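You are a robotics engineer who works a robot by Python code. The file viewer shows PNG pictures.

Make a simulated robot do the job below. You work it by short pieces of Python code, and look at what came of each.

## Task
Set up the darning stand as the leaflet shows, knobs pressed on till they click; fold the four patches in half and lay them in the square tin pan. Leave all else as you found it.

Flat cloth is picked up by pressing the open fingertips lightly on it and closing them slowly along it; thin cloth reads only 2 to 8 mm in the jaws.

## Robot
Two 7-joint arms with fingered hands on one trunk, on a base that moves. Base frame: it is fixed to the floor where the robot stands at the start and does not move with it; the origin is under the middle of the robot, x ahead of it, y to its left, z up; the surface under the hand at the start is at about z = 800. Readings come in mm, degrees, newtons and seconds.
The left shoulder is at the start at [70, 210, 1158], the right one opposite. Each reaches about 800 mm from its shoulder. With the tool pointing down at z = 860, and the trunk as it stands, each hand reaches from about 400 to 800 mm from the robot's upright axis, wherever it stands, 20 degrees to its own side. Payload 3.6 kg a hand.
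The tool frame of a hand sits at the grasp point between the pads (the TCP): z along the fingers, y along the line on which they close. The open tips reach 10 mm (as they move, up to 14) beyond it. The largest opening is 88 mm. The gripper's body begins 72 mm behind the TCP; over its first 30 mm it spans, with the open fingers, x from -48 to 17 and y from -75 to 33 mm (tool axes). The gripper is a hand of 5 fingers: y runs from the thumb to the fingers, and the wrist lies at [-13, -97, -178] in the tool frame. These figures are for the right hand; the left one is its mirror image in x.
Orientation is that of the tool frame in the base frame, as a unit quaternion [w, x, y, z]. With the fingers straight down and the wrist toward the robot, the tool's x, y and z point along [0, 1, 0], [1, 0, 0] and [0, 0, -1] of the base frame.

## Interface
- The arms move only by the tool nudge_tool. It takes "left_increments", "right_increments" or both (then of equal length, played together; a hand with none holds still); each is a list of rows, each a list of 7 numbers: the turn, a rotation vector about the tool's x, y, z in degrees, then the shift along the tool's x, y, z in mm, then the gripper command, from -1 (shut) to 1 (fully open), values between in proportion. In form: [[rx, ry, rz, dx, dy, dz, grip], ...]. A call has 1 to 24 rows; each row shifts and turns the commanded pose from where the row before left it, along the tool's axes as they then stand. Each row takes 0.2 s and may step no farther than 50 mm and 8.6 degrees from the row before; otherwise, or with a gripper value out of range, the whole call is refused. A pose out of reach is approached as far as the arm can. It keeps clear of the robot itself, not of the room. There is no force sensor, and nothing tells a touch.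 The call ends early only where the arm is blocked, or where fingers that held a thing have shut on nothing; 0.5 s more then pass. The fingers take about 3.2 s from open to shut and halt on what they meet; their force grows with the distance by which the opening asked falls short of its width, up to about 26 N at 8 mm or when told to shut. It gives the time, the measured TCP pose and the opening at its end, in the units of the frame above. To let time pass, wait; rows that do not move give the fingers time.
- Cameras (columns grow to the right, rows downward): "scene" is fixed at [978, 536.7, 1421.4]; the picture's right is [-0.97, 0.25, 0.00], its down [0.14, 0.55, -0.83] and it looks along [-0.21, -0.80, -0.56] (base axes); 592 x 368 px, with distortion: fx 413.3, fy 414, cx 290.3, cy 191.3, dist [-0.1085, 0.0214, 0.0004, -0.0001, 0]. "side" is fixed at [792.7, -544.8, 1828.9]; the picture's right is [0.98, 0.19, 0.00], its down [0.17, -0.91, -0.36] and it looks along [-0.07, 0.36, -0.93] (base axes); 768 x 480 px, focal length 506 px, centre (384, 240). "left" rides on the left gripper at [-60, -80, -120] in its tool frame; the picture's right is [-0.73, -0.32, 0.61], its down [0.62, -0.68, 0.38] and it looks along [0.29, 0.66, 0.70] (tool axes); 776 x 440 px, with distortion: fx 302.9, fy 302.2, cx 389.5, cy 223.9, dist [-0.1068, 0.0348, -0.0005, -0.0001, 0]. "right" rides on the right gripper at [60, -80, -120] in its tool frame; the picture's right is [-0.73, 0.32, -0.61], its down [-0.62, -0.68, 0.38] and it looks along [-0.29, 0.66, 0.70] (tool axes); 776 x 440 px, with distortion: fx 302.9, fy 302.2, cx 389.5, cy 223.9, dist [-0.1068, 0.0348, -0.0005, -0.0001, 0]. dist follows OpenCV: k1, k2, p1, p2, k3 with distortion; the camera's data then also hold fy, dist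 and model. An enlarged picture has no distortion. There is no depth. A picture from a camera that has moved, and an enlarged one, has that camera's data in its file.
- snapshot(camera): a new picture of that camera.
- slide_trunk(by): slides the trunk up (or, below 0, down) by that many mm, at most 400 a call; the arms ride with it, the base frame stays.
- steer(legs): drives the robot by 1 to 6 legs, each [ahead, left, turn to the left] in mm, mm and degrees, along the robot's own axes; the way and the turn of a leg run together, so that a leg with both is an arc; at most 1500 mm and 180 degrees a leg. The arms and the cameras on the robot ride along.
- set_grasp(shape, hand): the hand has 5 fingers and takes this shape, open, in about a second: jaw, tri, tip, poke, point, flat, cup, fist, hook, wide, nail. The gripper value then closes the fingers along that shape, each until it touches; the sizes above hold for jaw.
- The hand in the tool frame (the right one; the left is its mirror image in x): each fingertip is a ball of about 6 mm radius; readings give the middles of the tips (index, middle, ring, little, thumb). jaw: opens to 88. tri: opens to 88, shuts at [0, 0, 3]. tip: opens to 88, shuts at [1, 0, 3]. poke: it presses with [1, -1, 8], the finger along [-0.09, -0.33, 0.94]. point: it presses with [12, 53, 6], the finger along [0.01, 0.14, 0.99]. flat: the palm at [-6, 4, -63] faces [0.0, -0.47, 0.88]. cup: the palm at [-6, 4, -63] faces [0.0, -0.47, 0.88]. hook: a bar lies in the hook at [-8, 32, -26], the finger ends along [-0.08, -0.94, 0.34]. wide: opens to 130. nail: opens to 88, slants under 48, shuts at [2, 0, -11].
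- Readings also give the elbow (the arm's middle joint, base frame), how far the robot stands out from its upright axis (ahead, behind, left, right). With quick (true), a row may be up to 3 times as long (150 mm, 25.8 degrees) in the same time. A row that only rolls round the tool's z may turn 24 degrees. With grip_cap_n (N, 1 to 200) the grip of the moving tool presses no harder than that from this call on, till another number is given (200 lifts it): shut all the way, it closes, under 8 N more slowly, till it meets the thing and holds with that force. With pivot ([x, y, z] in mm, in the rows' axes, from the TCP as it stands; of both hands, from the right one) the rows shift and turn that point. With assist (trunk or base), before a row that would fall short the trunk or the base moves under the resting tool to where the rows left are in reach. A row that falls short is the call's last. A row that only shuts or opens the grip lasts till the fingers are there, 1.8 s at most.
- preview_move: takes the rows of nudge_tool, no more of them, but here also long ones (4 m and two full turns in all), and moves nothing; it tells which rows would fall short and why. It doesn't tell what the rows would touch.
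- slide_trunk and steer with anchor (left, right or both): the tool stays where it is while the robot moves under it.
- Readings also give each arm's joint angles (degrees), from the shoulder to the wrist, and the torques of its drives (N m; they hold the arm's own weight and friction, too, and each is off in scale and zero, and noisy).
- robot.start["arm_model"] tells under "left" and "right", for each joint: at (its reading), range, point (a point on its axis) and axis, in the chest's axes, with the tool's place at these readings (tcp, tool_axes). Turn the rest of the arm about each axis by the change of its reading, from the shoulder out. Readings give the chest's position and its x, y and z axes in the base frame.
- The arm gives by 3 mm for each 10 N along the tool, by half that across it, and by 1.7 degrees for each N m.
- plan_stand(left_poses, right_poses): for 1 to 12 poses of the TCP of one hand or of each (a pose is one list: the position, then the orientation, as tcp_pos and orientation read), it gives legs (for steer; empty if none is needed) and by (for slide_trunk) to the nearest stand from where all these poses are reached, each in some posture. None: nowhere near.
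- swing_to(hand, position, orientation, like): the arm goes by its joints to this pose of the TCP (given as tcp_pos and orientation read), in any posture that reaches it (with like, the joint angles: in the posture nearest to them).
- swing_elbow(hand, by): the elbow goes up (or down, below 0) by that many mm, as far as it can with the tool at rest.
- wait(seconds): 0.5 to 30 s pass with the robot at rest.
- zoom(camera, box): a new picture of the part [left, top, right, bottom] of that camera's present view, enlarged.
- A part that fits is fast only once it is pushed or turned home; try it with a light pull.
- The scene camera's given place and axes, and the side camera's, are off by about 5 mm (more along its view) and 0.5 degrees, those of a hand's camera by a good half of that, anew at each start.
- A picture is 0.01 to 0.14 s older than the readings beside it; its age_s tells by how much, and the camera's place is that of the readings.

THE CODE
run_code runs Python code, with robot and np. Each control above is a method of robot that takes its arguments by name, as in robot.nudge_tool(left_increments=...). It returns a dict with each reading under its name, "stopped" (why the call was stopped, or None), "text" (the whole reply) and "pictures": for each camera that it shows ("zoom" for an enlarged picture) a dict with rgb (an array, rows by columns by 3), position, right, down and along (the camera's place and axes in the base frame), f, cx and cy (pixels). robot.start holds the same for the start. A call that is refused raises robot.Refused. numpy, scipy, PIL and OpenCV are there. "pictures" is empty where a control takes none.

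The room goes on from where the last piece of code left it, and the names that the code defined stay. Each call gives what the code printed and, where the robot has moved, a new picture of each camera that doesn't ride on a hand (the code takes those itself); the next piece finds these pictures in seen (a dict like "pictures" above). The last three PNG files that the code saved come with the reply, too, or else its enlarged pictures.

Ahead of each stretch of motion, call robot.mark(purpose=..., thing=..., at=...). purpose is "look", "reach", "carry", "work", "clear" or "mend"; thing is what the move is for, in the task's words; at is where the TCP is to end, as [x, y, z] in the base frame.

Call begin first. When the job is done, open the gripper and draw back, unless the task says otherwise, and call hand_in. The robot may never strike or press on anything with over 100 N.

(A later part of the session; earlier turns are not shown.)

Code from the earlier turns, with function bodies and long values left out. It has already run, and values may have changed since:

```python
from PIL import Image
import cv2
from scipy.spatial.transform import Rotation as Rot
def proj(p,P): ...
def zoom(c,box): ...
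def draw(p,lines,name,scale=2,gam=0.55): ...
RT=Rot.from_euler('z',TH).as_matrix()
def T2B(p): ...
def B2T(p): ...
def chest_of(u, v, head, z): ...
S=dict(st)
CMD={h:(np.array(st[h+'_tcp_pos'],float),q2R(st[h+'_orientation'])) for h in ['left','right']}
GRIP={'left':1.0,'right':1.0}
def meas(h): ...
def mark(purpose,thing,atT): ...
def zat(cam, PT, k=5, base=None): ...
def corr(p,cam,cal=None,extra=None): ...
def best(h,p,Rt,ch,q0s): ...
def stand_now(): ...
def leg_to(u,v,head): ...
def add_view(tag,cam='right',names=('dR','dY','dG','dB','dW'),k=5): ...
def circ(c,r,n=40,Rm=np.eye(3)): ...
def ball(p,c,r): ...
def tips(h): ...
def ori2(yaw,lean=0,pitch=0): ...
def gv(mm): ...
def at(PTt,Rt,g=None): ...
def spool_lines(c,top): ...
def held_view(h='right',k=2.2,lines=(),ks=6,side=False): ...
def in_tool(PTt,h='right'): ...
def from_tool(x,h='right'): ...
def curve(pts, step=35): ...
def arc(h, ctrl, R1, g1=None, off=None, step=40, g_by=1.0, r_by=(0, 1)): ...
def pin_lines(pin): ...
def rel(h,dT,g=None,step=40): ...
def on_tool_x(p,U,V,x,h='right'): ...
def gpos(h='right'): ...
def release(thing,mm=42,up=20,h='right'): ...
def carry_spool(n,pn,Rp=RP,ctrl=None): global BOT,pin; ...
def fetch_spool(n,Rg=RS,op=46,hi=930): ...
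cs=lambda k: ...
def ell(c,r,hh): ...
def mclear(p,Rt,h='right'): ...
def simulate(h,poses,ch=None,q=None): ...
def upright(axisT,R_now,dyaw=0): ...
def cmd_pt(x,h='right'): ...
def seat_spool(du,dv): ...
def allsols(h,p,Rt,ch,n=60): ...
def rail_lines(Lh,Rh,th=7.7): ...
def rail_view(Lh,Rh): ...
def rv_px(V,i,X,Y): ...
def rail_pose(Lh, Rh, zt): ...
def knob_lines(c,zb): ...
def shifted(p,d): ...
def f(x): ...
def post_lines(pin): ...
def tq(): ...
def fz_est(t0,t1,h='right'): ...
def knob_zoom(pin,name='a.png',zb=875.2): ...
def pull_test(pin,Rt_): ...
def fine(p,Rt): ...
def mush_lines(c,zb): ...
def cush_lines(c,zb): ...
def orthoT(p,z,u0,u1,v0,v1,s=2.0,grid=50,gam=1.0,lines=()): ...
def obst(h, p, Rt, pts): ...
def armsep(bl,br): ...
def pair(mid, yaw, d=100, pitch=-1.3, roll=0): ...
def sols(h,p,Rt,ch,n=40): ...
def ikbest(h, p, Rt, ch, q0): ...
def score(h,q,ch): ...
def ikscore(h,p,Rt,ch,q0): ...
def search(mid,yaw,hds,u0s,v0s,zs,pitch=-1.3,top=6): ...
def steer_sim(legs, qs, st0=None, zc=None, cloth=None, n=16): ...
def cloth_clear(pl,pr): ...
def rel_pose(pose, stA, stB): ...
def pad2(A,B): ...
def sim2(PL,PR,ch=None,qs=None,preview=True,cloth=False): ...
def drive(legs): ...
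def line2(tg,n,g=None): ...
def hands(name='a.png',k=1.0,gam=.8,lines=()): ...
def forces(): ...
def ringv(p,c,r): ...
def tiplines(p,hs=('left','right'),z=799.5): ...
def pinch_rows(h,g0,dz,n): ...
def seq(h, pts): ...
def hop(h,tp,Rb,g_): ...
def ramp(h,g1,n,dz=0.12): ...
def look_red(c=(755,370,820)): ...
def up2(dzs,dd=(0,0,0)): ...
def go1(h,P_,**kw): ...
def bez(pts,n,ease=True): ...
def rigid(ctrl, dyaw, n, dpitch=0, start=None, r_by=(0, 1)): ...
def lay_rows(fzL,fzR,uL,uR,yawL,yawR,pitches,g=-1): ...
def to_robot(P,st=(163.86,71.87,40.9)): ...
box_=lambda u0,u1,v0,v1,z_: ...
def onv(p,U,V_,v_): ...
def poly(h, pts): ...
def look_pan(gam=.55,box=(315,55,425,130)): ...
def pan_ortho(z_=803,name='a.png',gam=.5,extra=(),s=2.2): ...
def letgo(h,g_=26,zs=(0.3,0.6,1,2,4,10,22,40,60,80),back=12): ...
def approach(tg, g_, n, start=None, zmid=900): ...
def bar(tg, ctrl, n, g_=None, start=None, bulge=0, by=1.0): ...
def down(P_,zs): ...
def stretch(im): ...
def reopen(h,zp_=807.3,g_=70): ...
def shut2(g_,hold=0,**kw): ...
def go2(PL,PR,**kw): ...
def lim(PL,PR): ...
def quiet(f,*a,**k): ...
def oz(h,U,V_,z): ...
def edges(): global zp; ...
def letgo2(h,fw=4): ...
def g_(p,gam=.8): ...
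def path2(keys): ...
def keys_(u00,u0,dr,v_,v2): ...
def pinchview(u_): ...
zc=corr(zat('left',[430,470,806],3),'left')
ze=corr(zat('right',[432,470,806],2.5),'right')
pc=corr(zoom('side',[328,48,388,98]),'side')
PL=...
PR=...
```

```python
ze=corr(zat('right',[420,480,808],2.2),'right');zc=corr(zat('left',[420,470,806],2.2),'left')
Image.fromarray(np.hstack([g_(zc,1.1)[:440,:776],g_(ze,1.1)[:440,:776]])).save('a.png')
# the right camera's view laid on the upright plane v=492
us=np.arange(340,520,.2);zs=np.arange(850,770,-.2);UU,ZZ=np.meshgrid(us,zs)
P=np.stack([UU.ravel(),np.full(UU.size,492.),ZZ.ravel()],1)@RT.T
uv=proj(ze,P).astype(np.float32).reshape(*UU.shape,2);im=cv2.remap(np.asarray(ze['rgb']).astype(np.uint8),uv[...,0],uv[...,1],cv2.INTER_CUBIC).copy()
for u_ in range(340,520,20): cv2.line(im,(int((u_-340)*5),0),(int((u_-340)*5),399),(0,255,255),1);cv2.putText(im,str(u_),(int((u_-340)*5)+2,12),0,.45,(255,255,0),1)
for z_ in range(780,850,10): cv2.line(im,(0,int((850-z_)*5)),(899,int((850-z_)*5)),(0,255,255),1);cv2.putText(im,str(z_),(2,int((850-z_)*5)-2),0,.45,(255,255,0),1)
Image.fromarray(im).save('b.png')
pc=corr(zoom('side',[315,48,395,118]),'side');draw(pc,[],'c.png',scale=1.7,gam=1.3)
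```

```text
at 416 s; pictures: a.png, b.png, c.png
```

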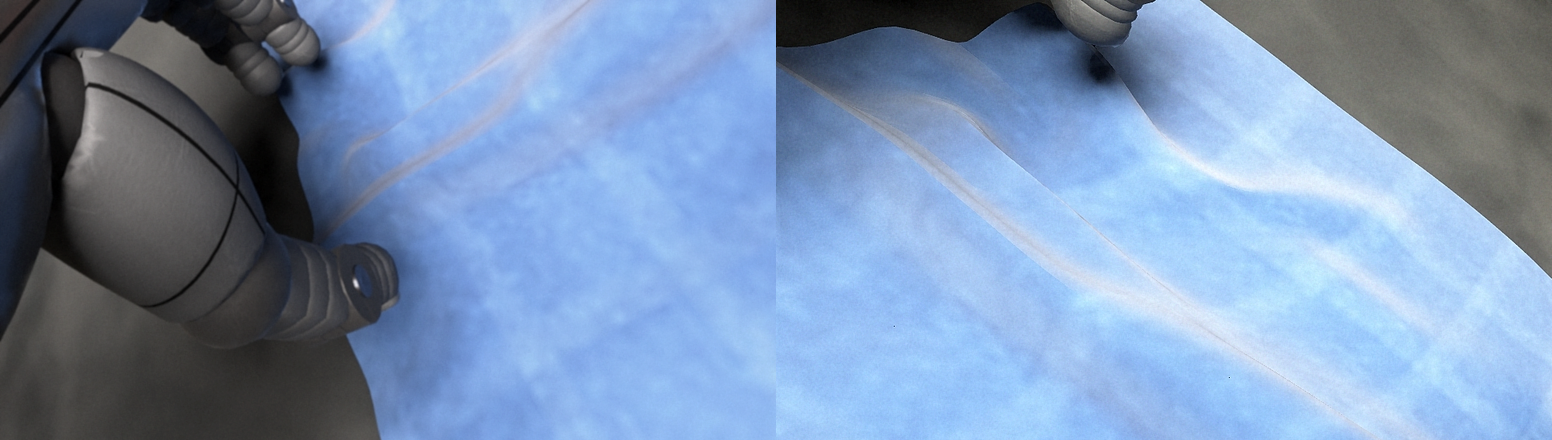

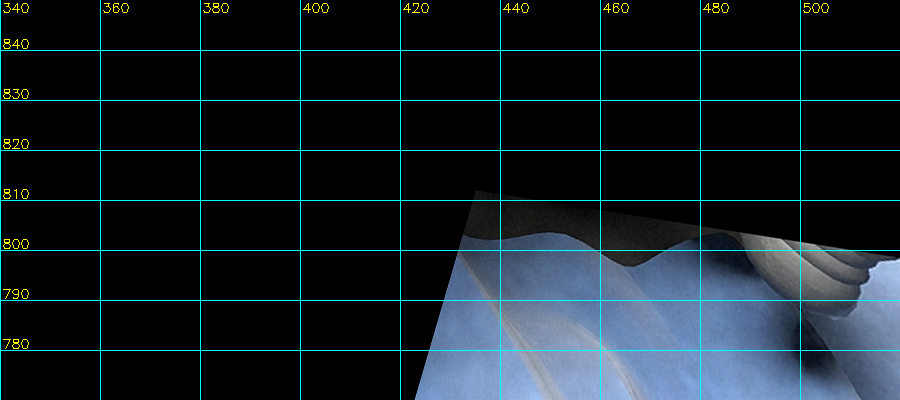

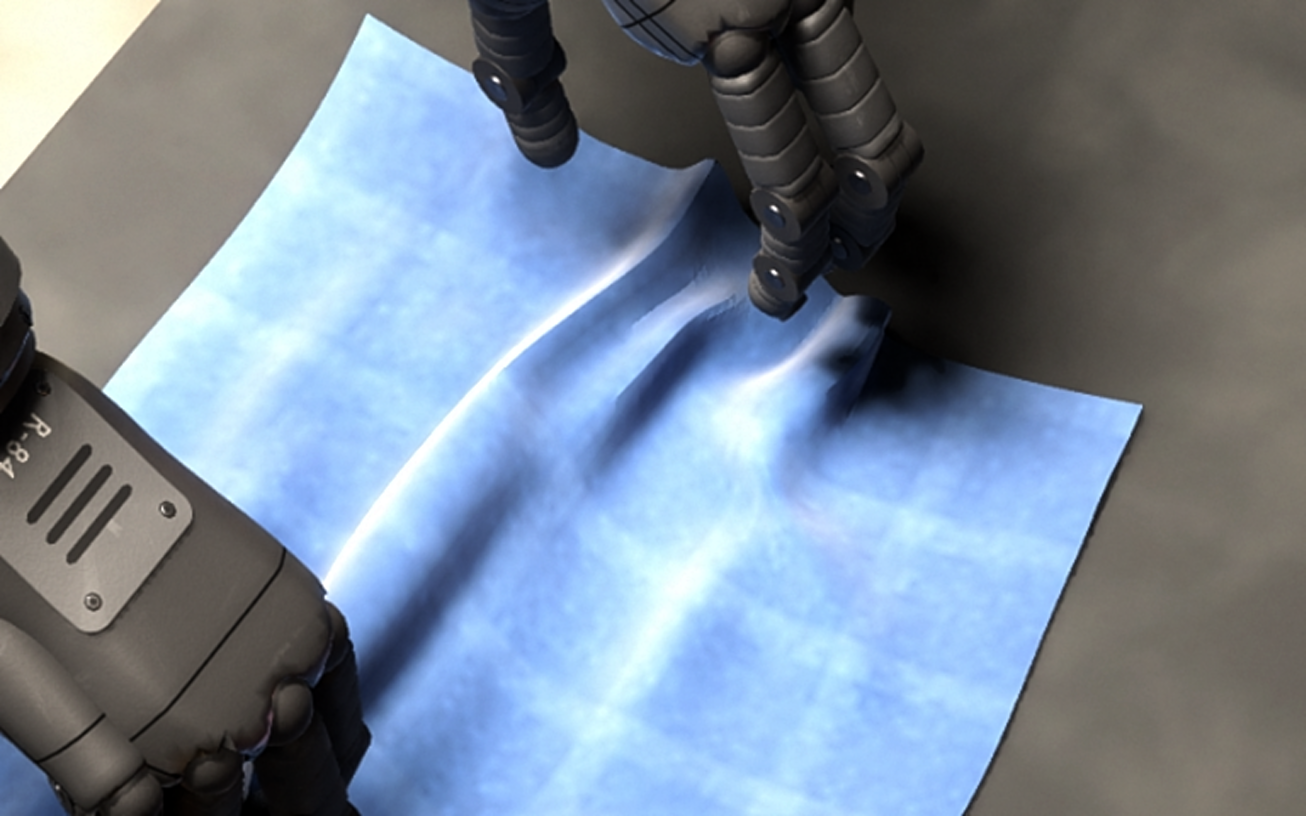

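```python
from scipy.ndimage import gaussian_filter as gf
def sweep(pa,pb,u0,u1,v0,v1,zs,s=2.0,sig=7):
    best=None
    def hp(im):
        g=im.astype(np.float32).mean(2);return gf(g,.8)-gf(g,5)
    C=[]
    for z_ in zs:
        ia=orthoT(pa,z_,u0,u1,v0,v1,s=s,grid=0);ib=orthoT(pb,z_,u0,u1,v0,v1,s=s,grid=0)
        a_,b_=hp(ia),hp(ib);ok=gf(((ia.sum(2)>60)&(ib.sum(2)>60)).astype(np.float32),sig)>.97
        C.append(np.where(ok,gf(a_*b_,sig)/np.sqrt(gf(a_*a_,sig)*gf(b_*b_,sig)+1e-6),-1))
    C=np.array(C);return np.array(zs)[C.argmax(0)],C.max(0)
pa=corr(zat('left',[425,410,810],1.7),'left');pb=corr(zat('right',[425,410,810],2.2),'right')
zs=np.arange(796,836,.75)
Z,Cm=sweep(pa,pb,370,490,320,500,zs,s=3,sig=7)
vis=cv2.applyColorMap(np.clip((Z-798)/32*255,0,255).astype(np.uint8),cv2.COLORMAP_JET)[...,::-1].copy();vis[Cm<.35]=0
Image.fromarray(np.vstack([np.hstack([vis,orthoT(pa,808,370,490,320,500,s=3,grid=20)]),np.hstack([orthoT(pb,808,370,490,320,500,s=3,grid=20)]*2)])).save('a.png')
for v_ in (470,460,450,440,430,420,400,380,360,340):
    c=int((500-v_)*3);print(v_,' '.join('%3d'%round(Z[int((490-u_)*3),c]-800) if Cm[int((490-u_)*3),c]>.35 else '  .' for u_ in range(380,481,5)))
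print('   ',' '.join('%3d'%u_ for u_ in range(380,481,5)))
```

```text
470   .   .   .   .   .   .   .   .   .   .   .   .   .   0   .   .   .   .   .   .   .
460   .   .   .   .   .   .   .   6   6   .   .   .   .   .   .   .   .  -2   .   4   1
450   .   .   .   .   .   2   7  10  25  -2  22  21  17   .   6   6  11  12  10   9   6
440   .   .   .   .   .   .   .  35   2   .   .   .   .   6   6   5  12  13  12   8   6
430   .   .   .   7   6  22  30  32  34  34   .   .   .   .   5   5   6   6  12  12  10
420   .   4   5   5  30   6  16  24  34  30  27  22   .   7   5   6   5   8   8  10  10
400  34   .  30   5   5  36  34  28  28  27  24   .   .   8   6   6   7   8   8  10   8
380   .   .   .  17  34  22  22  29  30   .   .  16  35  11   9   7   6   7   8  10  10
360   .   .   .   .   .   .   .  31  30   .   .  28  14  12  10   7   5   7   6  10   7
340   .   .   .   .   .   .   .   .   .   .   .   .  18  15  10   8   6   4   .   .   .
    380 385 390 395 400 405 410 415 420 425 430 435 440 445 450 455 460 465 470 475 480
at 416 s; pictures: a.png
```

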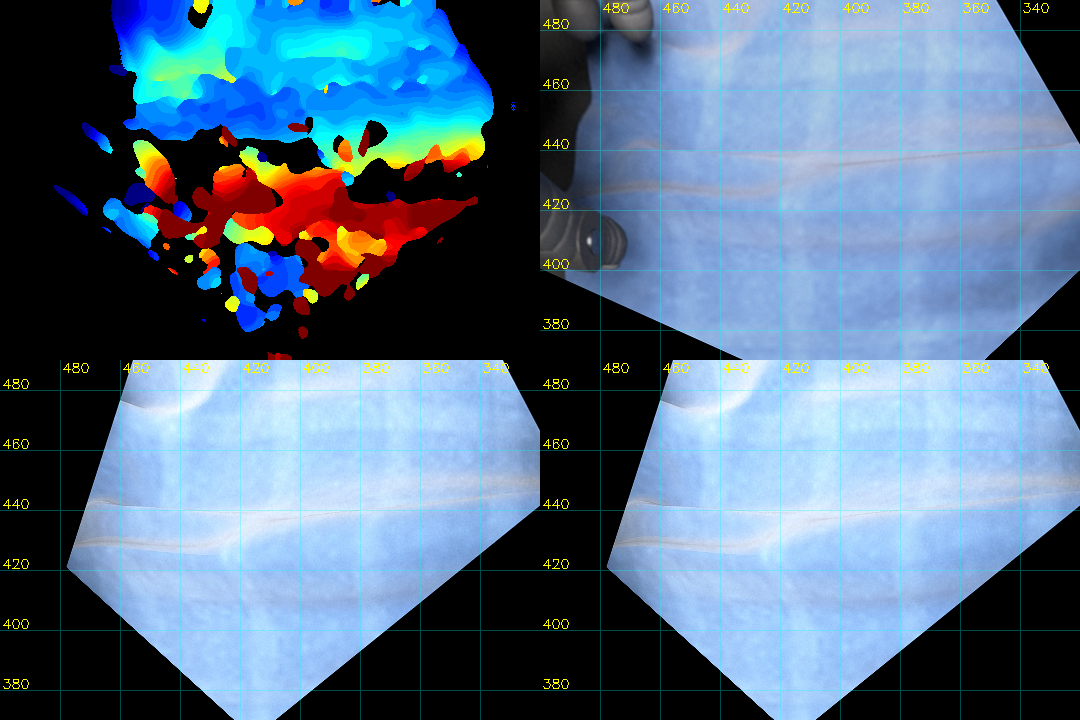

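```python
mark('mend','blue patch',[425,456,808])
PL=seq('left',[([427,458,830],40,2),([425,456,822],32,2),([425,456,813],32,1),([425,456,808.2],32,2)])
r=go1('left',PL) if False else go2(PL,[(*CMD['right'],-1)]*len(PL),grip_cap_n=8)
PL=seq('left',[([425,456,808.2],0,1)])
r=go2(PL,[(*CMD['right'],-1)],grip_cap_n=8)
for h in CMD: print(h,B2T(CMD[h][0]).round(1),GRIP[h])
pinchview(425)
```

```text
left t 418.0 tcpT [424.7 456.2 810. ] err [-0.3  0.2  1.8] rot [ 0.1  0.1 -0.1] gap 32.4 q [  70.   47. -120.  107.   16.  -63.  116.] elbT [ 312.8  694.3 1175. ]
right t 418.0 tcpT [433.  293.  826.4] err [-0.5  0.   0.4] rot [0. 0. 0.] gap 5.8 q [ 59.   7. -97.  75.  25. -55.  72.] elbT [ 154.7   71.6 1105. ]
left t 420.5 tcpT [424.6 455.9 809.7] err [-0.4 -0.1  1.5] rot [0. 0. 0.] gap 2.9 q [  69.   47. -120.  107.   16.  -63.  116.] elbT [ 313.2  693.4 1175. ]
right t 420.5 tcpT [433.  292.9 826.3] err [-0.5 -0.1  0.3] rot [0. 0. 0.] gap 5.8 q [ 59.   7. -97.  75.  25. -55.  72.] elbT [ 154.7   71.6 1105. ]
left [425.  456.  808.2] -1.0
right [433.5 293.  826. ] -1
at 421 s; pictures: scene, side, a.png, b.png, c.png
```

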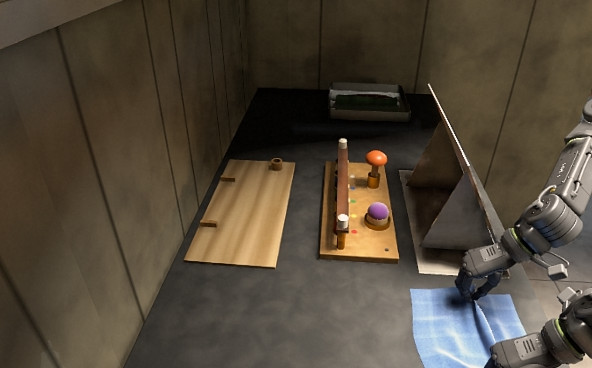

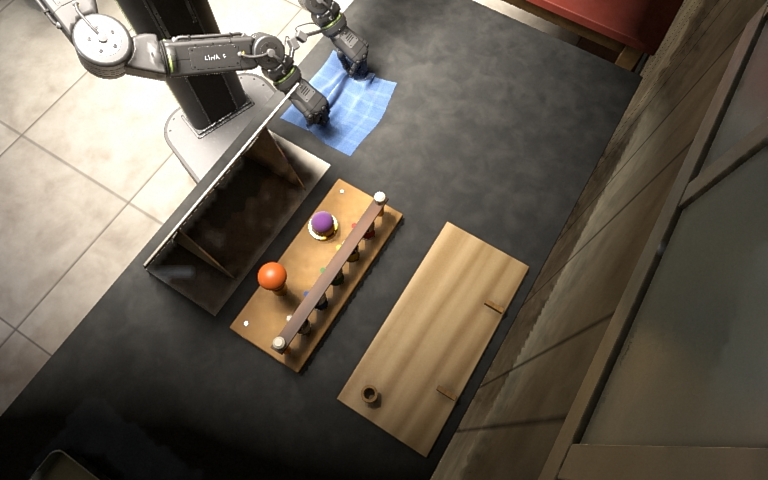

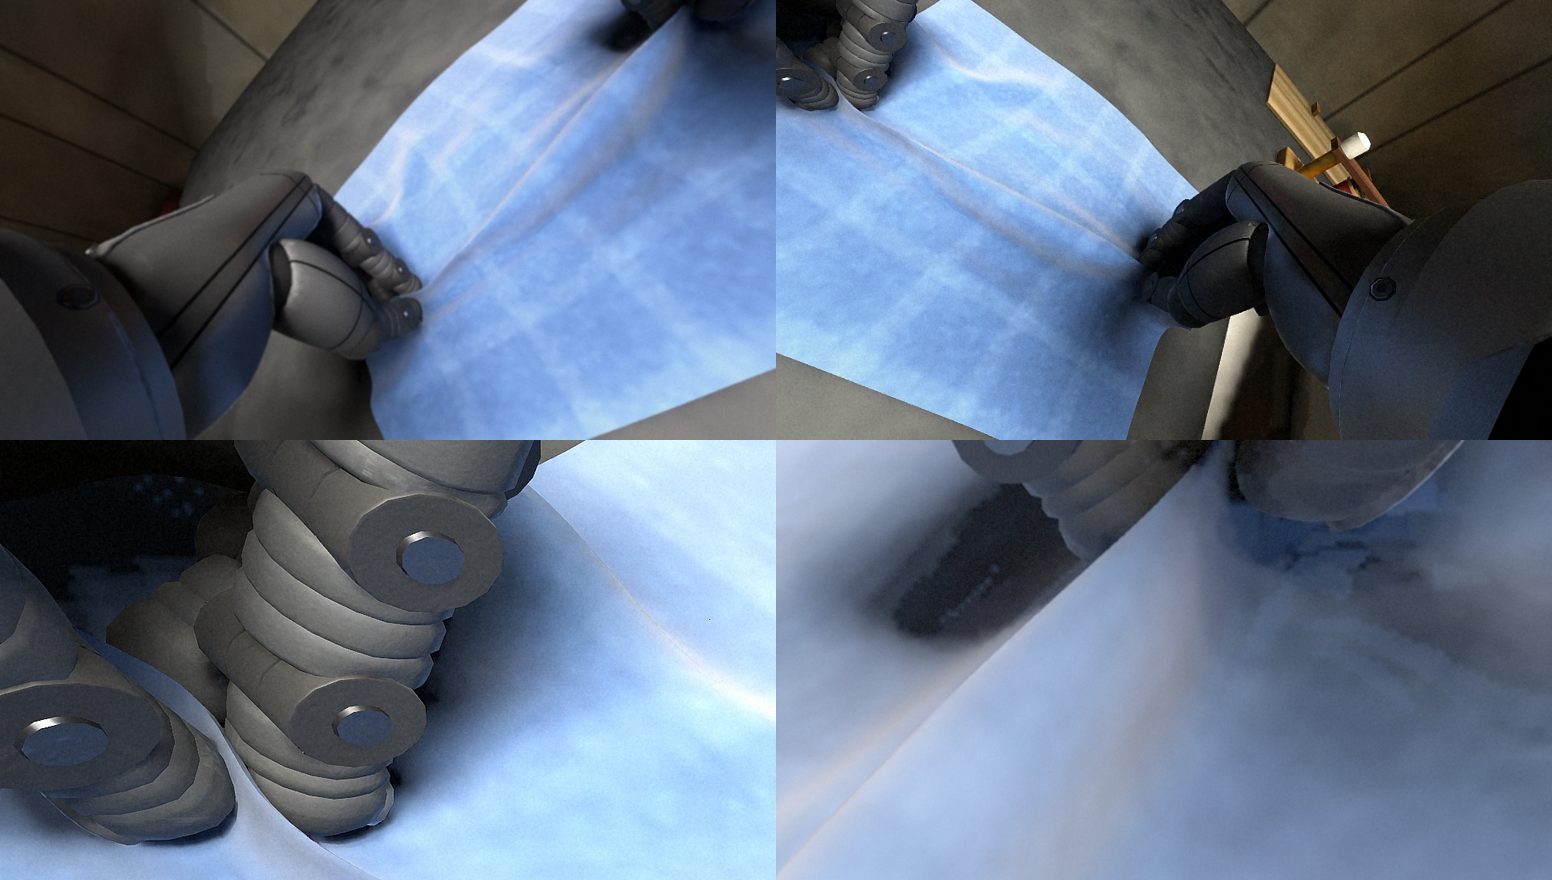

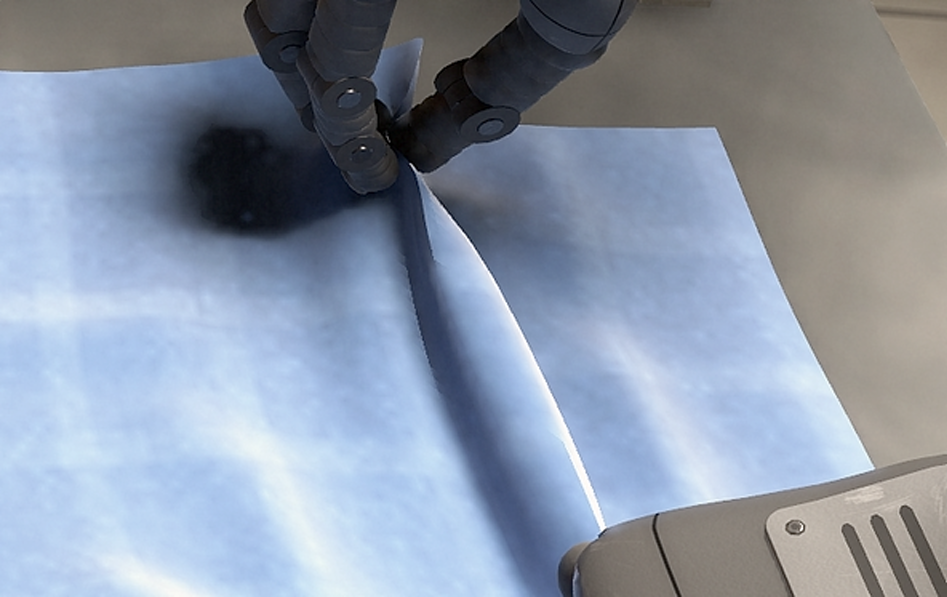

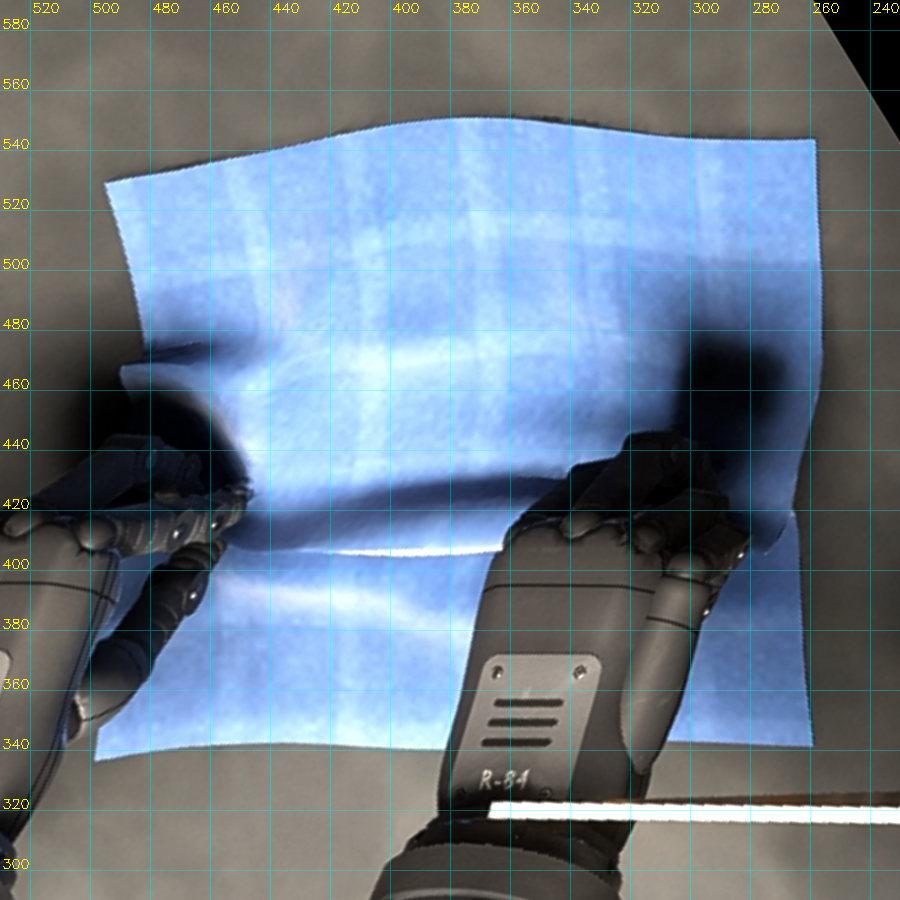

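```python
mark('work','blue patch',[430,375,850])
PL=seq('left',[([425,456,809.5],0,1),([425,456,811],0,2),([425,456,814],0,1),([426,456,822],0,2),([427,456,836],0,2),([428,456,850],0,2)])
PR=seq('right',[([433.5,293,826],0,4),([433.5,293,828],0,2),([433,293,838],0,2),([432,293,850],0,2)])
r=go2(PL,PR,grip_cap_n=8)
for h in CMD: print(h,B2T(CMD[h][0]).round(1),GRIP[h])
def pinchview2():
    za=corr(zat('right',B2T(meas('left')[0])+[0,-5,-3],3.5),'right');zb=corr(zat('left',B2T(meas('right')[0])+[0,5,-3],3.5),'left')
    hands('a.png',k=1,gam=1.1);top=np.array(Image.open('a.png'))
    Image.fromarray(np.vstack([top[:,:1552],np.hstack([g_(za,1.0)[:440,:776],g_(zb,.6)[:440,:776]])])).save('a.png')
pinchview2()
```

```text
left t 423.3 tcpT [427.2 455.6 850.4] err [-0.8 -0.4  0.4] rot [0.2 0.  0. ] gap 0.0 q [  75.   51. -120.  113.   20.  -66.  113.] elbT [ 313.2  707.3 1198. ]
right t 423.3 tcpT [431.4 292.8 850.1] err [-0.6 -0.2  0.1] rot [0. 0. 0.] gap 5.8 q [ 60.   9. -96.  80.  26. -59.  71.] elbT [ 156.    62.5 1115. ]
left [428. 456. 850.] -1.0
right [432. 293. 850.] -1.0
at 423 s; pictures: scene, side, a.png
```

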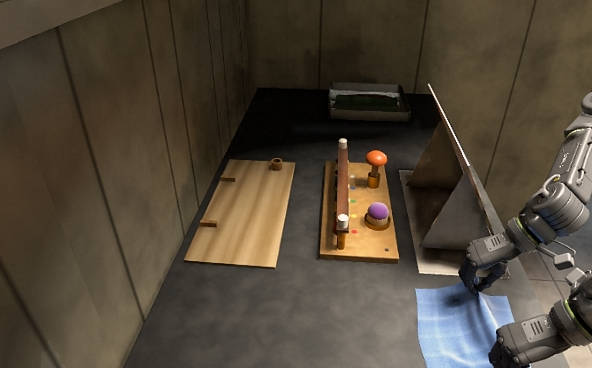

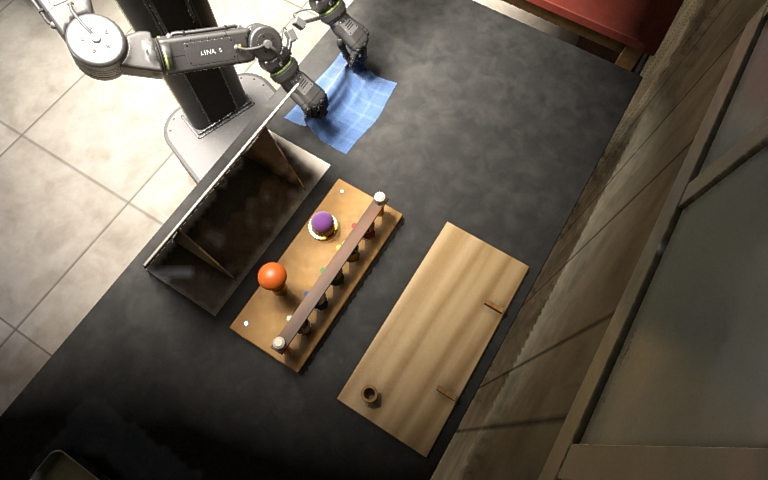

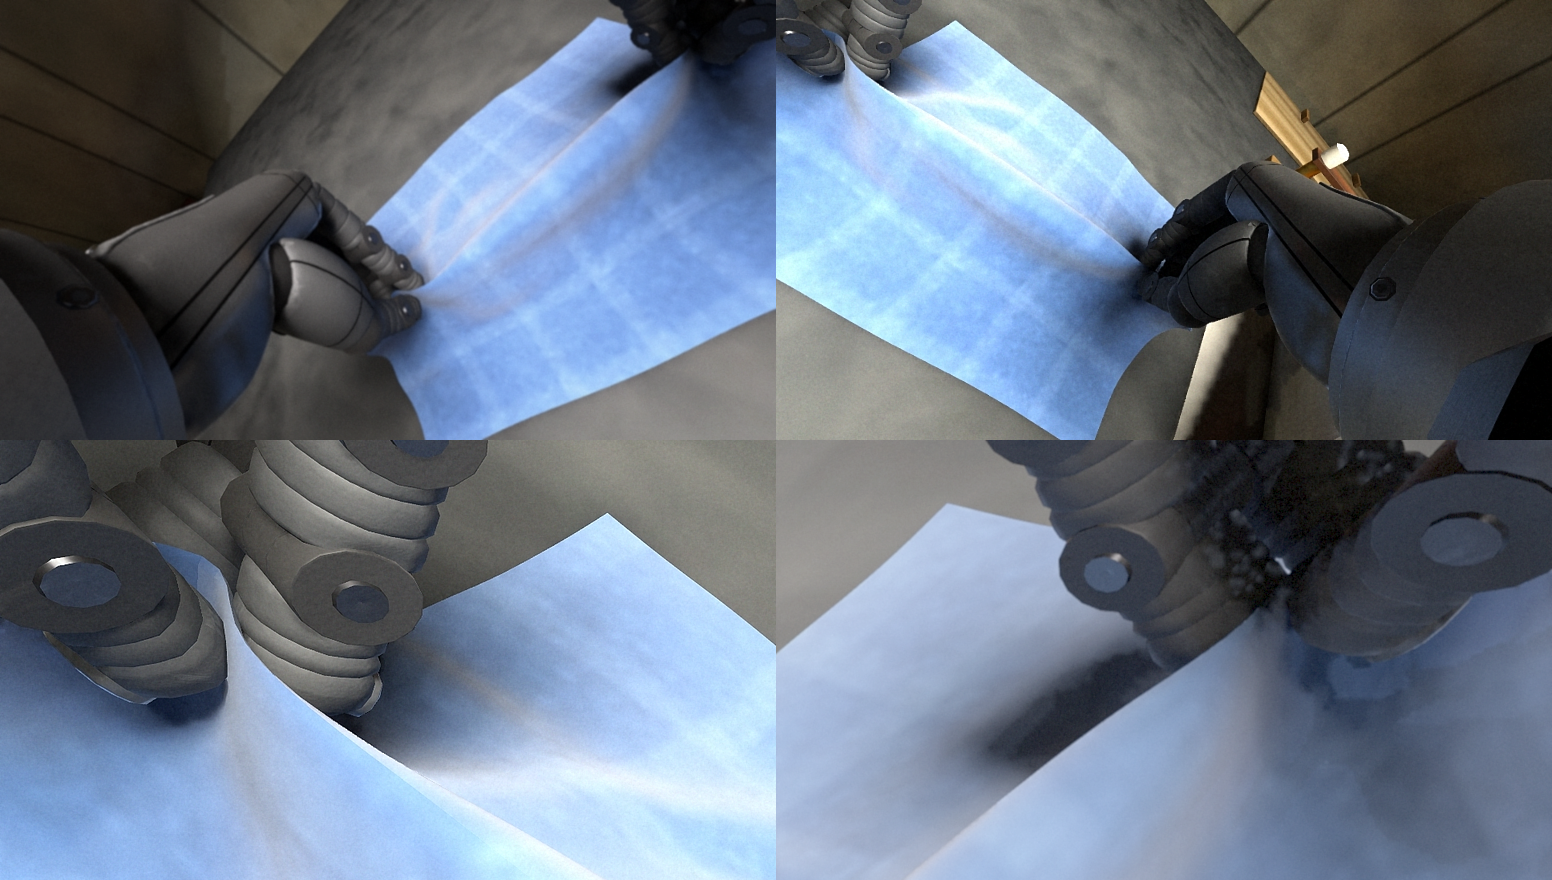

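```python
stA=stand_now();stB=(183,-252,-57)
UL,UR=up2([18,40,66,95,125])
st={'left':UL[-1][:2],'right':UR[-1][:2]}
for pt_,yw,hm in [(-25,-90,[579,-497,1222]),(-10,-90,[579,-497,1222]),(-25,-75,[579,-497,1222]),(-40,-80,[590,-510,1222]),(0,-80,[590,-510,1222])]:
    hv=pair(hm,yw,d=81.5,pitch=pt_)
    tgA={h:rel_pose(hv[h],stB,stA) for h in hv}
    mid=B2T((tgA['left'][0]+tgA['right'][0])/2)
    BL,BR=bar(tgA,[[430,378,1080],[mid[0],mid[1],1180]],14,start=st)
    PL,PR=UL+BL,UR+BR
    print('==',pt_,yw,mid.round())
    qs=sim2(PL,PR,cloth=True,preview=False)
    lg=leg_to(*stB);print(np.round(lg),steer_sim([lg],qs,cloth=True))
    chB=chest_of(*stB,S['chest position'][2])
    tg={'left':(T2B([664,-500,960]),ori2(-90,0,9)),'right':(T2B([501,-500,960]),ori2(-90,0,14))}
    DL,DR=bar(tg,[[582,-500,1100]],12,start=hv)
    sim2(DL,DR,ch=chB,qs=qs,cloth=True)
```

```text
== -25 -90 [ 376.  439. 1222.]
19 rows err 0.154 sep -13 cloth 63
   left margin,easel,wall,stand [   6.  169. 1214.  254.] q [ 118.   91. -102.  128.   92.  -41.    8.] elbow [ 175.  849. 1273.]
   right margin,easel,wall,stand [  1.  30. 824.  83.] q [ 160.  -22. -112.  102.  110.  -80.  134.] elbow [  59.  267. 1522.]
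[ 621. -344.  -38.] ({'left': [154.0, 286.0, 273.0], 'right': [144.0, 273.0, 293.0]}, 48, 'umax', 183, array([ 183., -252.,  -57.]))
12 rows err 0.148 sep -13 cloth 286
   left margin,easel,wall,stand [ 17. 153. 270. 241.] q [  97.   67. -120.  111.   74.  -39.   18.] elbow [ 704. -166. 1270.]
   right margin,easel,wall,stand [  1. 205. 205. 249.] q [ 107.  -20. -125.   92.   91.  -67.  142.] elbow [ 299. -583. 1334.]
== -10 -90 [ 376.  439. 1222.]
19 rows err 0.018 sep -13 cloth 63
   left margin,easel,wall,stand [   6.  169. 1214.  254.] q [ 120.   81. -100.  122.   97.  -58.   10.] elbow [ 212.  827. 1300.]
   right margin,easel,wall,stand [  1.  30. 825.  83.] q [ 156.  -22. -113.   94.  119.  -80.  126.] elbow [  75.  262. 1514.]
[ 621. -344.  -38.] ({'left': [160.0, 280.0, 286.0], 'right': [148.0, 279.0, 293.0]}, 46, 'umax', 183, array([ 183., -252.,  -57.]))
12 rows err 0.016 sep -13 cloth 286
   left margin,easel,wall,stand [ 22. 152. 270. 241.] q [  95.   67. -119.  111.   74.  -40.   17.] elbow [ 704. -165. 1267.]
   right margin,easel,wall,stand [  1. 207. 218. 249.] q [ 110.  -22. -128.   92.   95.  -63.  141.] elbow [ 303. -570. 1347.]
== -25 -75 [ 376.  439. 1222.]
19 rows err 0.0 sep -13 cloth 63
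   left margin,easel,wall,stand [   2.  169. 1214.  254.] q [ 119.   94. -100.  139.   70.  -50.   36.] elbow [ 159.  855. 1265.]
   right margin,easel,wall,stand [  1.  30. 822.  83.] q [ 155.  -21. -112.  105.   97.  -80.  132.] elbow [  78.  254. 1515.]
[ 621. -344.  -38.] ({'left': [151.0, 311.0, 273.0], 'right': [135.0, 263.0, 282.0]}, 45, 'umax', 183, array([ 183., -252.,  -57.]))
12 rows err 0.0 sep -13 cloth 286
   left margin,easel,wall,stand [  7. 152. 270. 241.] q [  96.   67. -120.  111.   74.  -40.   18.] elbow [ 704. -166. 1269.]
   right margin,easel,wall,stand [  1. 207. 214. 249.] q [ 109.  -21. -127.   92.   94.  -64.  142.] elbow [ 302. -574. 1344.]
== -40 -80 [ 392.  435. 1222.]
19 rows err 0.185 sep -13 cloth 63
   left margin,easel,wall,stand [   2.  169. 1214.  254.] q [ 112.   98. -104.  137.   56.  -26.   38.] elbow [ 140.  862. 1254.]
   right margin,easel,wall,stand [  1.  30. 822.  83.] q [ 158.  -22. -114.  109.   91.  -80.  138.] elbow [  65.  265. 1519.]
[ 621. -344.  -38.] ({'left': [144.0, 298.0, 262.0], 'right': [139.0, 249.0, 285.0]}, 53, 'umax', 183, array([ 183., -252.,  -57.]))
12 rows err 0.18 sep -13 cloth 291
   left margin,easel,wall,stand [  9. 149. 270. 241.] q [  94.   67. -118.  111.   74.  -40.   17.] elbow [ 704. -164. 1266.]
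   right margin,easel,wall,stand [  1. 198. 199. 249.] q [ 105.  -19. -124.   92.   89.  -69.  142.] elbow [ 297. -589. 1328.]
== 0 -80 [ 392.  435. 1222.]
19 rows err 0.0 sep -13 cloth 63
   left margin,easel,wall,stand [   6.  169. 1214.  254.] q [121.  75. -99. 118.  93. -70.  22.] elbow [ 236.  809. 1318.]
   right margin,easel,wall,stand [  1.  30. 825.  83.] q [ 142.  -12. -110.   94.  109.  -80.  117.] elbow [ 120.  191. 1496.]
[ 621. -344.  -38.] ({'left': [163.0, 282.0, 287.0], 'right': [149.0, 249.0, 289.0]}, 45, 'umax', 183, array([ 183., -252.,  -57.]))
12 rows err 0.0 sep -13 cloth 291
   left margin,easel,wall,stand [ 12. 151. 270. 241.] q [  93.   67. -117.  111.   74.  -41.   17.] elbow [ 704. -164. 1264.]
   right margin,easel,wall,stand [  1. 207. 218. 249.] q [ 110.  -22. -128.   92.   95.  -63.  141.] elbow [ 303. -570. 1347.]
at 423 s; pictures: none, as the robot has not moved
```

```python
def quat(Rm):
    x,y,z,w=Rot.from_matrix(Rm).as_quat();return [w,x,y,z]
p_=T2B([430,456,1900]);print(robot.plan_stand(left_poses=[list(p_)+quat(ori2(0,0,-60))])['text'][:300])
print([k for k in robot.start.keys()][:60])
for pt_,yw,hm in [(-15,-40,[590,-550,1222]),(-15,-55,[590,-530,1222]),(-30,-55,[590,-530,1222]),(-30,-45,[590,-530,1222]),(-5,-55,[600,-550,1222])]:
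    hv=pair(hm,yw,d=81.5,pitch=pt_)
    tgA={h:rel_pose(hv[h],stB,stA) for h in hv}
    mid=B2T((tgA['left'][0]+tgA['right'][0])/2)
    BL,BR=bar(tgA,[[430,378,1080],[mid[0],mid[1],1180]],14,start=st)
    PL,PR=UL+BL,UR+BR
    print('==',pt_,yw,mid.round())
    qs=sim2(PL,PR,cloth=True,preview=False)
    lg=leg_to(*stB);print(np.round(lg),steer_sim([lg],qs,cloth=True))
    tg={'left':(T2B([664,-500,960]),ori2(-90,0,9)),'right':(T2B([501,-500,960]),ori2(-90,0,14))}
    DL,DR=bar(tg,[[584,-520,1100]],12,start=hv)
    sim2(DL,DR,ch=chB,qs=qs,cloth=True)
```

```text
legs: [[150.0, -75.0, 0.0]]
by: 100.0
['stopped', 'text', 't', 'left_tcp_pos', 'left_orientation', 'left_finger_gap', 'left_shape', 'left_fingertips', 'left_joint angles', 'left_joint torques', 'left_elbow', 'right_tcp_pos', 'right_orientation', 'right_finger_gap', 'right_shape', 'right_fingertips', 'right_joint angles', 'right_joint torques', 'right_elbow', 'trunk travel left (down, up)', 'robot x, y, heading', 'stands out', 'chest position', 'chest axes', 'pictures', 'arm_model']
== -15 -40 [ 417.  404. 1222.]
19 rows err 0.0 sep -13 cloth 63
   left margin,easel,wall,stand [   1.  169. 1214.  254.] q [ 150.   65. -130.  140.   64.  -80.   90.] elbow [ 227.  790. 1387.]
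   right margin,easel,wall,stand [  1.  30. 817.  83.] q [108.  12. -89. 107.  57. -80.  83.] elbow [ 175.   40. 1365.]
[ 621. -344.  -38.] ({'left': [147.0, 317.0, 281.0], 'right': [144.0, 102.0, 285.0]}, 46, 'umax', 183, array([ 183., -252.,  -57.]))
12 rows err 0.0 sep -13 cloth 281
   left margin,easel,wall,stand [  1. 163. 270. 241.] q [ 115.   59. -146.  111.   78.  -27.   23.] elbow [ 701. -195. 1321.]
   right margin,easel,wall,stand [  1. 207. 107. 249.] q [  97.  -14. -117.   92.   81.  -78.  141.] elbow [ 287. -611. 1294.]
== -15 -55 [ 405.  419. 1222.]
19 rows err 0.0 sep -13 cloth 63
   left margin,easel,wall,stand [   3.  169. 1214.  254.] q [121.  80. -98. 138.  64. -75.  63.] elbow [ 217.  824. 1305.]
   right margin,easel,wall,stand [  1.  30. 821.  83.] q [ 128.    2. -103.  108.   72.  -80.  108.] elbow [ 151.  107. 1453.]
[ 621. -344.  -38.] ({'left': [152.0, 311.0, 282.0], 'right': [143.0, 170.0, 286.0]}, 46, 'umax', 183, array([ 183., -252.,  -57.]))
12 rows err 0.0 sep -13 cloth 287
   left margin,easel,wall,stand [  7. 152. 270. 241.] q [  95.   67. -118.  111.   74.  -40.   17.] elbow [ 704. -165. 1266.]
   right margin,easel,wall,stand [  1. 207. 171. 249.] q [ 100.  -16. -120.   92.   84.  -75.  141.] elbow [ 291. -603. 1307.]
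== -30 -55 [ 405.  419. 1222.]
19 rows err 0.081 sep -13 cloth 63
   left margin,easel,wall,stand [   1.  169. 1214.  254.] q [ 36.  73. -13. 143.  47. -80.  55.] elbow [ 222.  816. 1207.]
   right margin,easel,wall,stand [  1.  30. 818.  83.] q [ 137.   -4. -112.  115.   62.  -80.  125.] elbow [ 134.  145. 1482.]
[ 621. -344.  -38.] ({'left': [113.0, 307.0, 230.0], 'right': [131.0, 208.0, 274.0]}, 45, 'umax', 183, array([ 183., -252.,  -57.]))
12 rows err 0.043 sep -13 cloth 287
   left margin,easel,wall,stand [  1.  84. 270. 137.] q [ 25.  57. -30. 111.  61. -72.   2.] elbow [ 659. -142. 1115.]
   right margin,easel,wall,stand [  1. 207. 191. 249.] q [ 103.  -17. -122.   92.   87.  -72.  142.] elbow [ 294. -597. 1317.]
== -30 -45 [ 405.  419. 1222.]
19 rows err 0.155 sep -13 cloth 63
   left margin,easel,wall,stand [   1.  169. 1214.  254.] q [ 134.   76. -115.  143.   50.  -80.   81.] elbow [ 222.  816. 1327.]
   right margin,easel,wall,stand [  1.  30. 816.  83.] q [ 124.    5. -106.  117.   48.  -80.  112.] elbow [ 157.   84. 1435.]
[ 621. -344.  -38.] ({'left': [153.0, 315.0, 282.0], 'right': [131.0, 148.0, 273.0]}, 45, 'umax', 183, array([ 183., -252.,  -57.]))
12 rows err 0.121 sep -13 cloth 281
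   left margin,easel,wall,stand [  1.  97. 270. 158.] q [ 30.  61. -38. 111.  63. -67.   4.] elbow [ 670. -140. 1136.]
   right margin,easel,wall,stand [  1. 207. 153. 249.] q [ 100.  -16. -119.   92.   84.  -76.  141.] elbow [ 290. -605. 1304.]
== -5 -55 [ 425.  410. 1222.]
19 rows err 0.0 sep -13 cloth 63
   left margin,easel,wall,stand [   3.  169. 1214.  254.] q [120.  72. -98. 127.  75. -78.  58.] elbow [ 245.  800. 1324.]
   right margin,easel,wall,stand [  1.  30. 824.  83.] q [ 122.    4. -100.   98.   79.  -80.   95.] elbow [ 164.   92. 1428.]
[ 621. -344.  -38.] ({'left': [164.0, 288.0, 290.0], 'right': [152.0, 150.0, 291.0]}, 46, 'umax', 183, array([ 183., -252.,  -57.]))
12 rows err 0.0 sep -13 cloth 290
   left margin,easel,wall,stand [  5. 151. 270. 241.] q [  93.   68. -116.  111.   74.  -41.   17.] elbow [ 704. -163. 1263.]
   right margin,easel,wall,stand [  1. 207. 151. 249.] q [  99.  -15. -119.   92.   83.  -76.  141.] elbow [ 289. -607. 1301.]
at 423 s; pictures: scene, side
```

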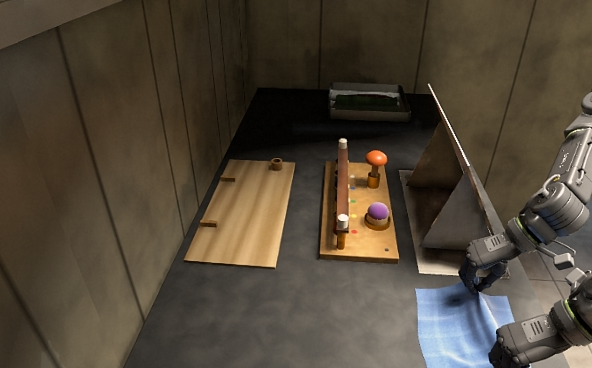

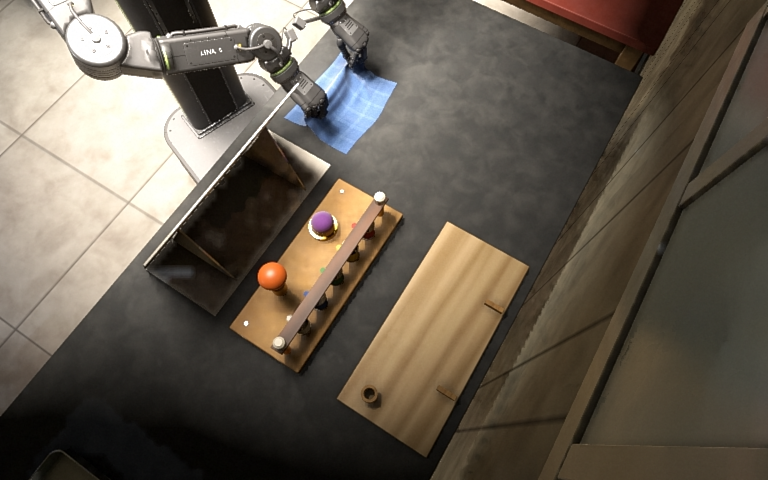

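```python
for pt_,yw,hm in [(10,-90,[582,-500,1088]),(10,-75,[584,-505,1088]),(14,-65,[584,-510,1088]),(5,-65,[584,-510,1088])]:
    hv=pair(hm,yw,d=81.5,pitch=pt_)
    tgA={h:rel_pose(hv[h],stB,stA) for h in hv}
    mid=B2T((tgA['left'][0]+tgA['right'][0])/2)
    BL,BR=bar(tgA,[[430,380,1030],[mid[0]+5,mid[1]-5,1075]],10,start=st)
    PL,PR=UL+BL,UR+BR
    print('==',pt_,yw,mid.round())
    qs=sim2(PL,PR,cloth=True,preview=False)
    lg=leg_to(*stB);print(np.round(lg),steer_sim([lg],qs,cloth=True,zc=1268+130))
    tg={'left':(T2B([664,-500,960]),ori2(-90,0,9)),'right':(T2B([501,-500,960]),ori2(-90,0,14))}
    DL,DR=bar(tg,[[584,-500,1020]],8,start=hv)
    sim2(DL,DR,ch=chB,qs=qs,cloth=True)
```

```text
== 10 -90 [ 380.  438. 1088.]
15 rows err 0.0 sep -13 cloth 63
   left margin,easel,wall,stand [   6.  169. 1214.  254.] q [ 110.   71. -111.  116.   89.  -59.   13.] elbow [ 258.  793. 1300.]
   right margin,easel,wall,stand [  1.  30. 825.  83.] q [ 121.  -14. -111.   97.  100.  -80.  137.] elbow [ 187.  181. 1408.]
[ 621. -344.  -38.] ({'left': [172.0, 274.0, 274.0], 'right': [135.0, 206.0, 279.0]}, 41, 'umax', 183, array([ 183., -252.,  -57.]))
8 rows err 0.0 sep -13 cloth 288
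   left margin,easel,wall,stand [ 24. 152. 270. 241.] q [  95.   67. -119.  111.   74.  -40.   17.] elbow [ 704. -165. 1267.]
   right margin,easel,wall,stand [  2. 207. 201. 249.] q [ 106.  -19. -124.   92.   90.  -69.  142.] elbow [ 298. -587. 1330.]
== 10 -75 [ 385.  436. 1088.]
15 rows err 0.0 sep -13 cloth 63
   left margin,easel,wall,stand [   6.  169. 1214.  254.] q [ 110.   74. -110.  122.   80.  -63.   33.] elbow [ 246.  804. 1295.]
   right margin,easel,wall,stand [  1.  30. 825.  83.] q [ 115.   -7. -108.  100.   88.  -80.  123.] elbow [ 196.  139. 1386.]
[ 621. -344.  -38.] ({'left': [175.0, 295.0, 274.0], 'right': [136.0, 168.0, 276.0]}, 41, 'umax', 183, array([ 183., -252.,  -57.]))
8 rows err 0.0 sep -13 cloth 278
   left margin,easel,wall,stand [ 20. 152. 270. 241.] q [  94.   67. -118.  111.   74.  -40.   17.] elbow [ 704. -164. 1266.]
   right margin,easel,wall,stand [  2. 207. 169. 249.] q [ 100.  -16. -119.   92.   84.  -76.  141.] elbow [ 290. -605. 1304.]
== 14 -65 [ 388.  432. 1088.]
15 rows err 0.0 sep -13 cloth 63
   left margin,easel,wall,stand [   6.  169. 1214.  254.] q [ 110.   73. -109.  123.   79.  -70.   44.] elbow [ 252.  799. 1298.]
   right margin,easel,wall,stand [  1.  30. 825.  83.] q [ 108.   -1. -104.   98.   84.  -80.  108.] elbow [ 201.  106. 1357.]
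[ 621. -344.  -38.] ({'left': [172.0, 308.0, 270.0], 'right': [132.0, 139.0, 271.0]}, 41, 'umax', 183, array([ 183., -252.,  -57.]))
8 rows err 0.0 sep -13 cloth 268
   left margin,easel,wall,stand [ 14. 151. 270. 241.] q [  93.   67. -117.  111.   74.  -41.   17.] elbow [ 704. -164. 1264.]
   right margin,easel,wall,stand [  1. 207. 141. 249.] q [  96.  -14. -116.   92.   80.  -80.  141.] elbow [ 285. -614. 1287.]
== 5 -65 [ 388.  432. 1088.]
15 rows err 0.0 sep -13 cloth 63
   left margin,easel,wall,stand [   6.  169. 1214.  254.] q [ 109.   78. -110.  130.   69.  -64.   49.] elbow [ 232.  816. 1288.]
   right margin,easel,wall,stand [  1.  30. 825.  83.] q [ 112.   -4. -107.  103.   78.  -80.  116.] elbow [ 198.  121. 1375.]
[ 621. -344.  -38.] ({'left': [167.0, 308.0, 278.0], 'right': [140.0, 152.0, 279.0]}, 41, 'umax', 183, array([ 183., -252.,  -57.]))
8 rows err 0.0 sep -13 cloth 268
   left margin,easel,wall,stand [ 17. 152. 270. 240.] q [  95.   67. -118.  111.   74.  -40.   17.] elbow [ 704. -165. 1267.]
   right margin,easel,wall,stand [  1. 207. 154. 249.] q [  97.  -14. -116.   92.   80.  -79.  141.] elbow [ 286. -612. 1290.]
at 423 s; pictures: none, as the robot has not moved
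```

```python
hv=pair([584,-503,1088],-78,d=82,pitch=10)
tgA={h:rel_pose(hv[h],stB,stA) for h in hv}
mid=B2T((tgA['left'][0]+tgA['right'][0])/2)
UL,UR=up2([14,32,54,78,102,126]);st={'left':UL[-1][:2],'right':UR[-1][:2]}
BL,BR=bar(tgA,[[430,380,1030],[mid[0]+5,mid[1]-5,1075]],11,start=st)
PL,PR=UL+BL,UR+BR
lim(PL,PR);(qs,txt)=quiet(sim2,PL,PR,cloth=True);print(txt[:520])
if 'every row is in reach' in txt:
    mark('work','blue patch',mid)
    r=go2(PL,PR,grip_cap_n=8)
    pinchview2()
```

```text
left 17 max turn 4.8 max step 24.0
right 17 max turn 4.8 max step 24.0
17 rows err 0.0 sep -13 cloth 63
   left margin,easel,wall,stand [   6.  169. 1214.  254.] q [ 110.   74. -110.  121.   82.  -62.   28.] elbow [ 247.  803. 1296.]
   right margin,easel,wall,stand [  1.  30. 825.  83.] q [ 116.   -8. -109.   99.   90.  -80.  126.] elbow [ 195.  148. 1391.]
every row is in reach
left fingertips at the last pose, as now bent (base frame): [[577.0, 309.0, 1086.0], [591.0, 315.0, 1086.0], [605.0, 318.0, 1143.0], [614.0, 323.0, 1148.0], [580.0, 320.0, 1088.0]]
right fingertips at the las
left t 427.3 tcpT [ 435.6  499.4 1088.3] err [-0.8 -0.2  0.3] rot [ 0.1 -0.   0.2] gap 0.0 q [ 108.   75. -108.  122.   81.  -63.   29.] elbT [ 244.1  802.  1295. ]
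right t 427.3 tcpT [ 329.8  374.4 1087.9] err [-0.5 -0.2 -0.1] rot [-0.1 -0.2  0. ] gap 5.8 q [ 116.   -8. -108.  100.   90.  -81.  127.] elbT [ 193.1  145.  1391. ]
at 428 s; pictures: scene, side, a.png
```

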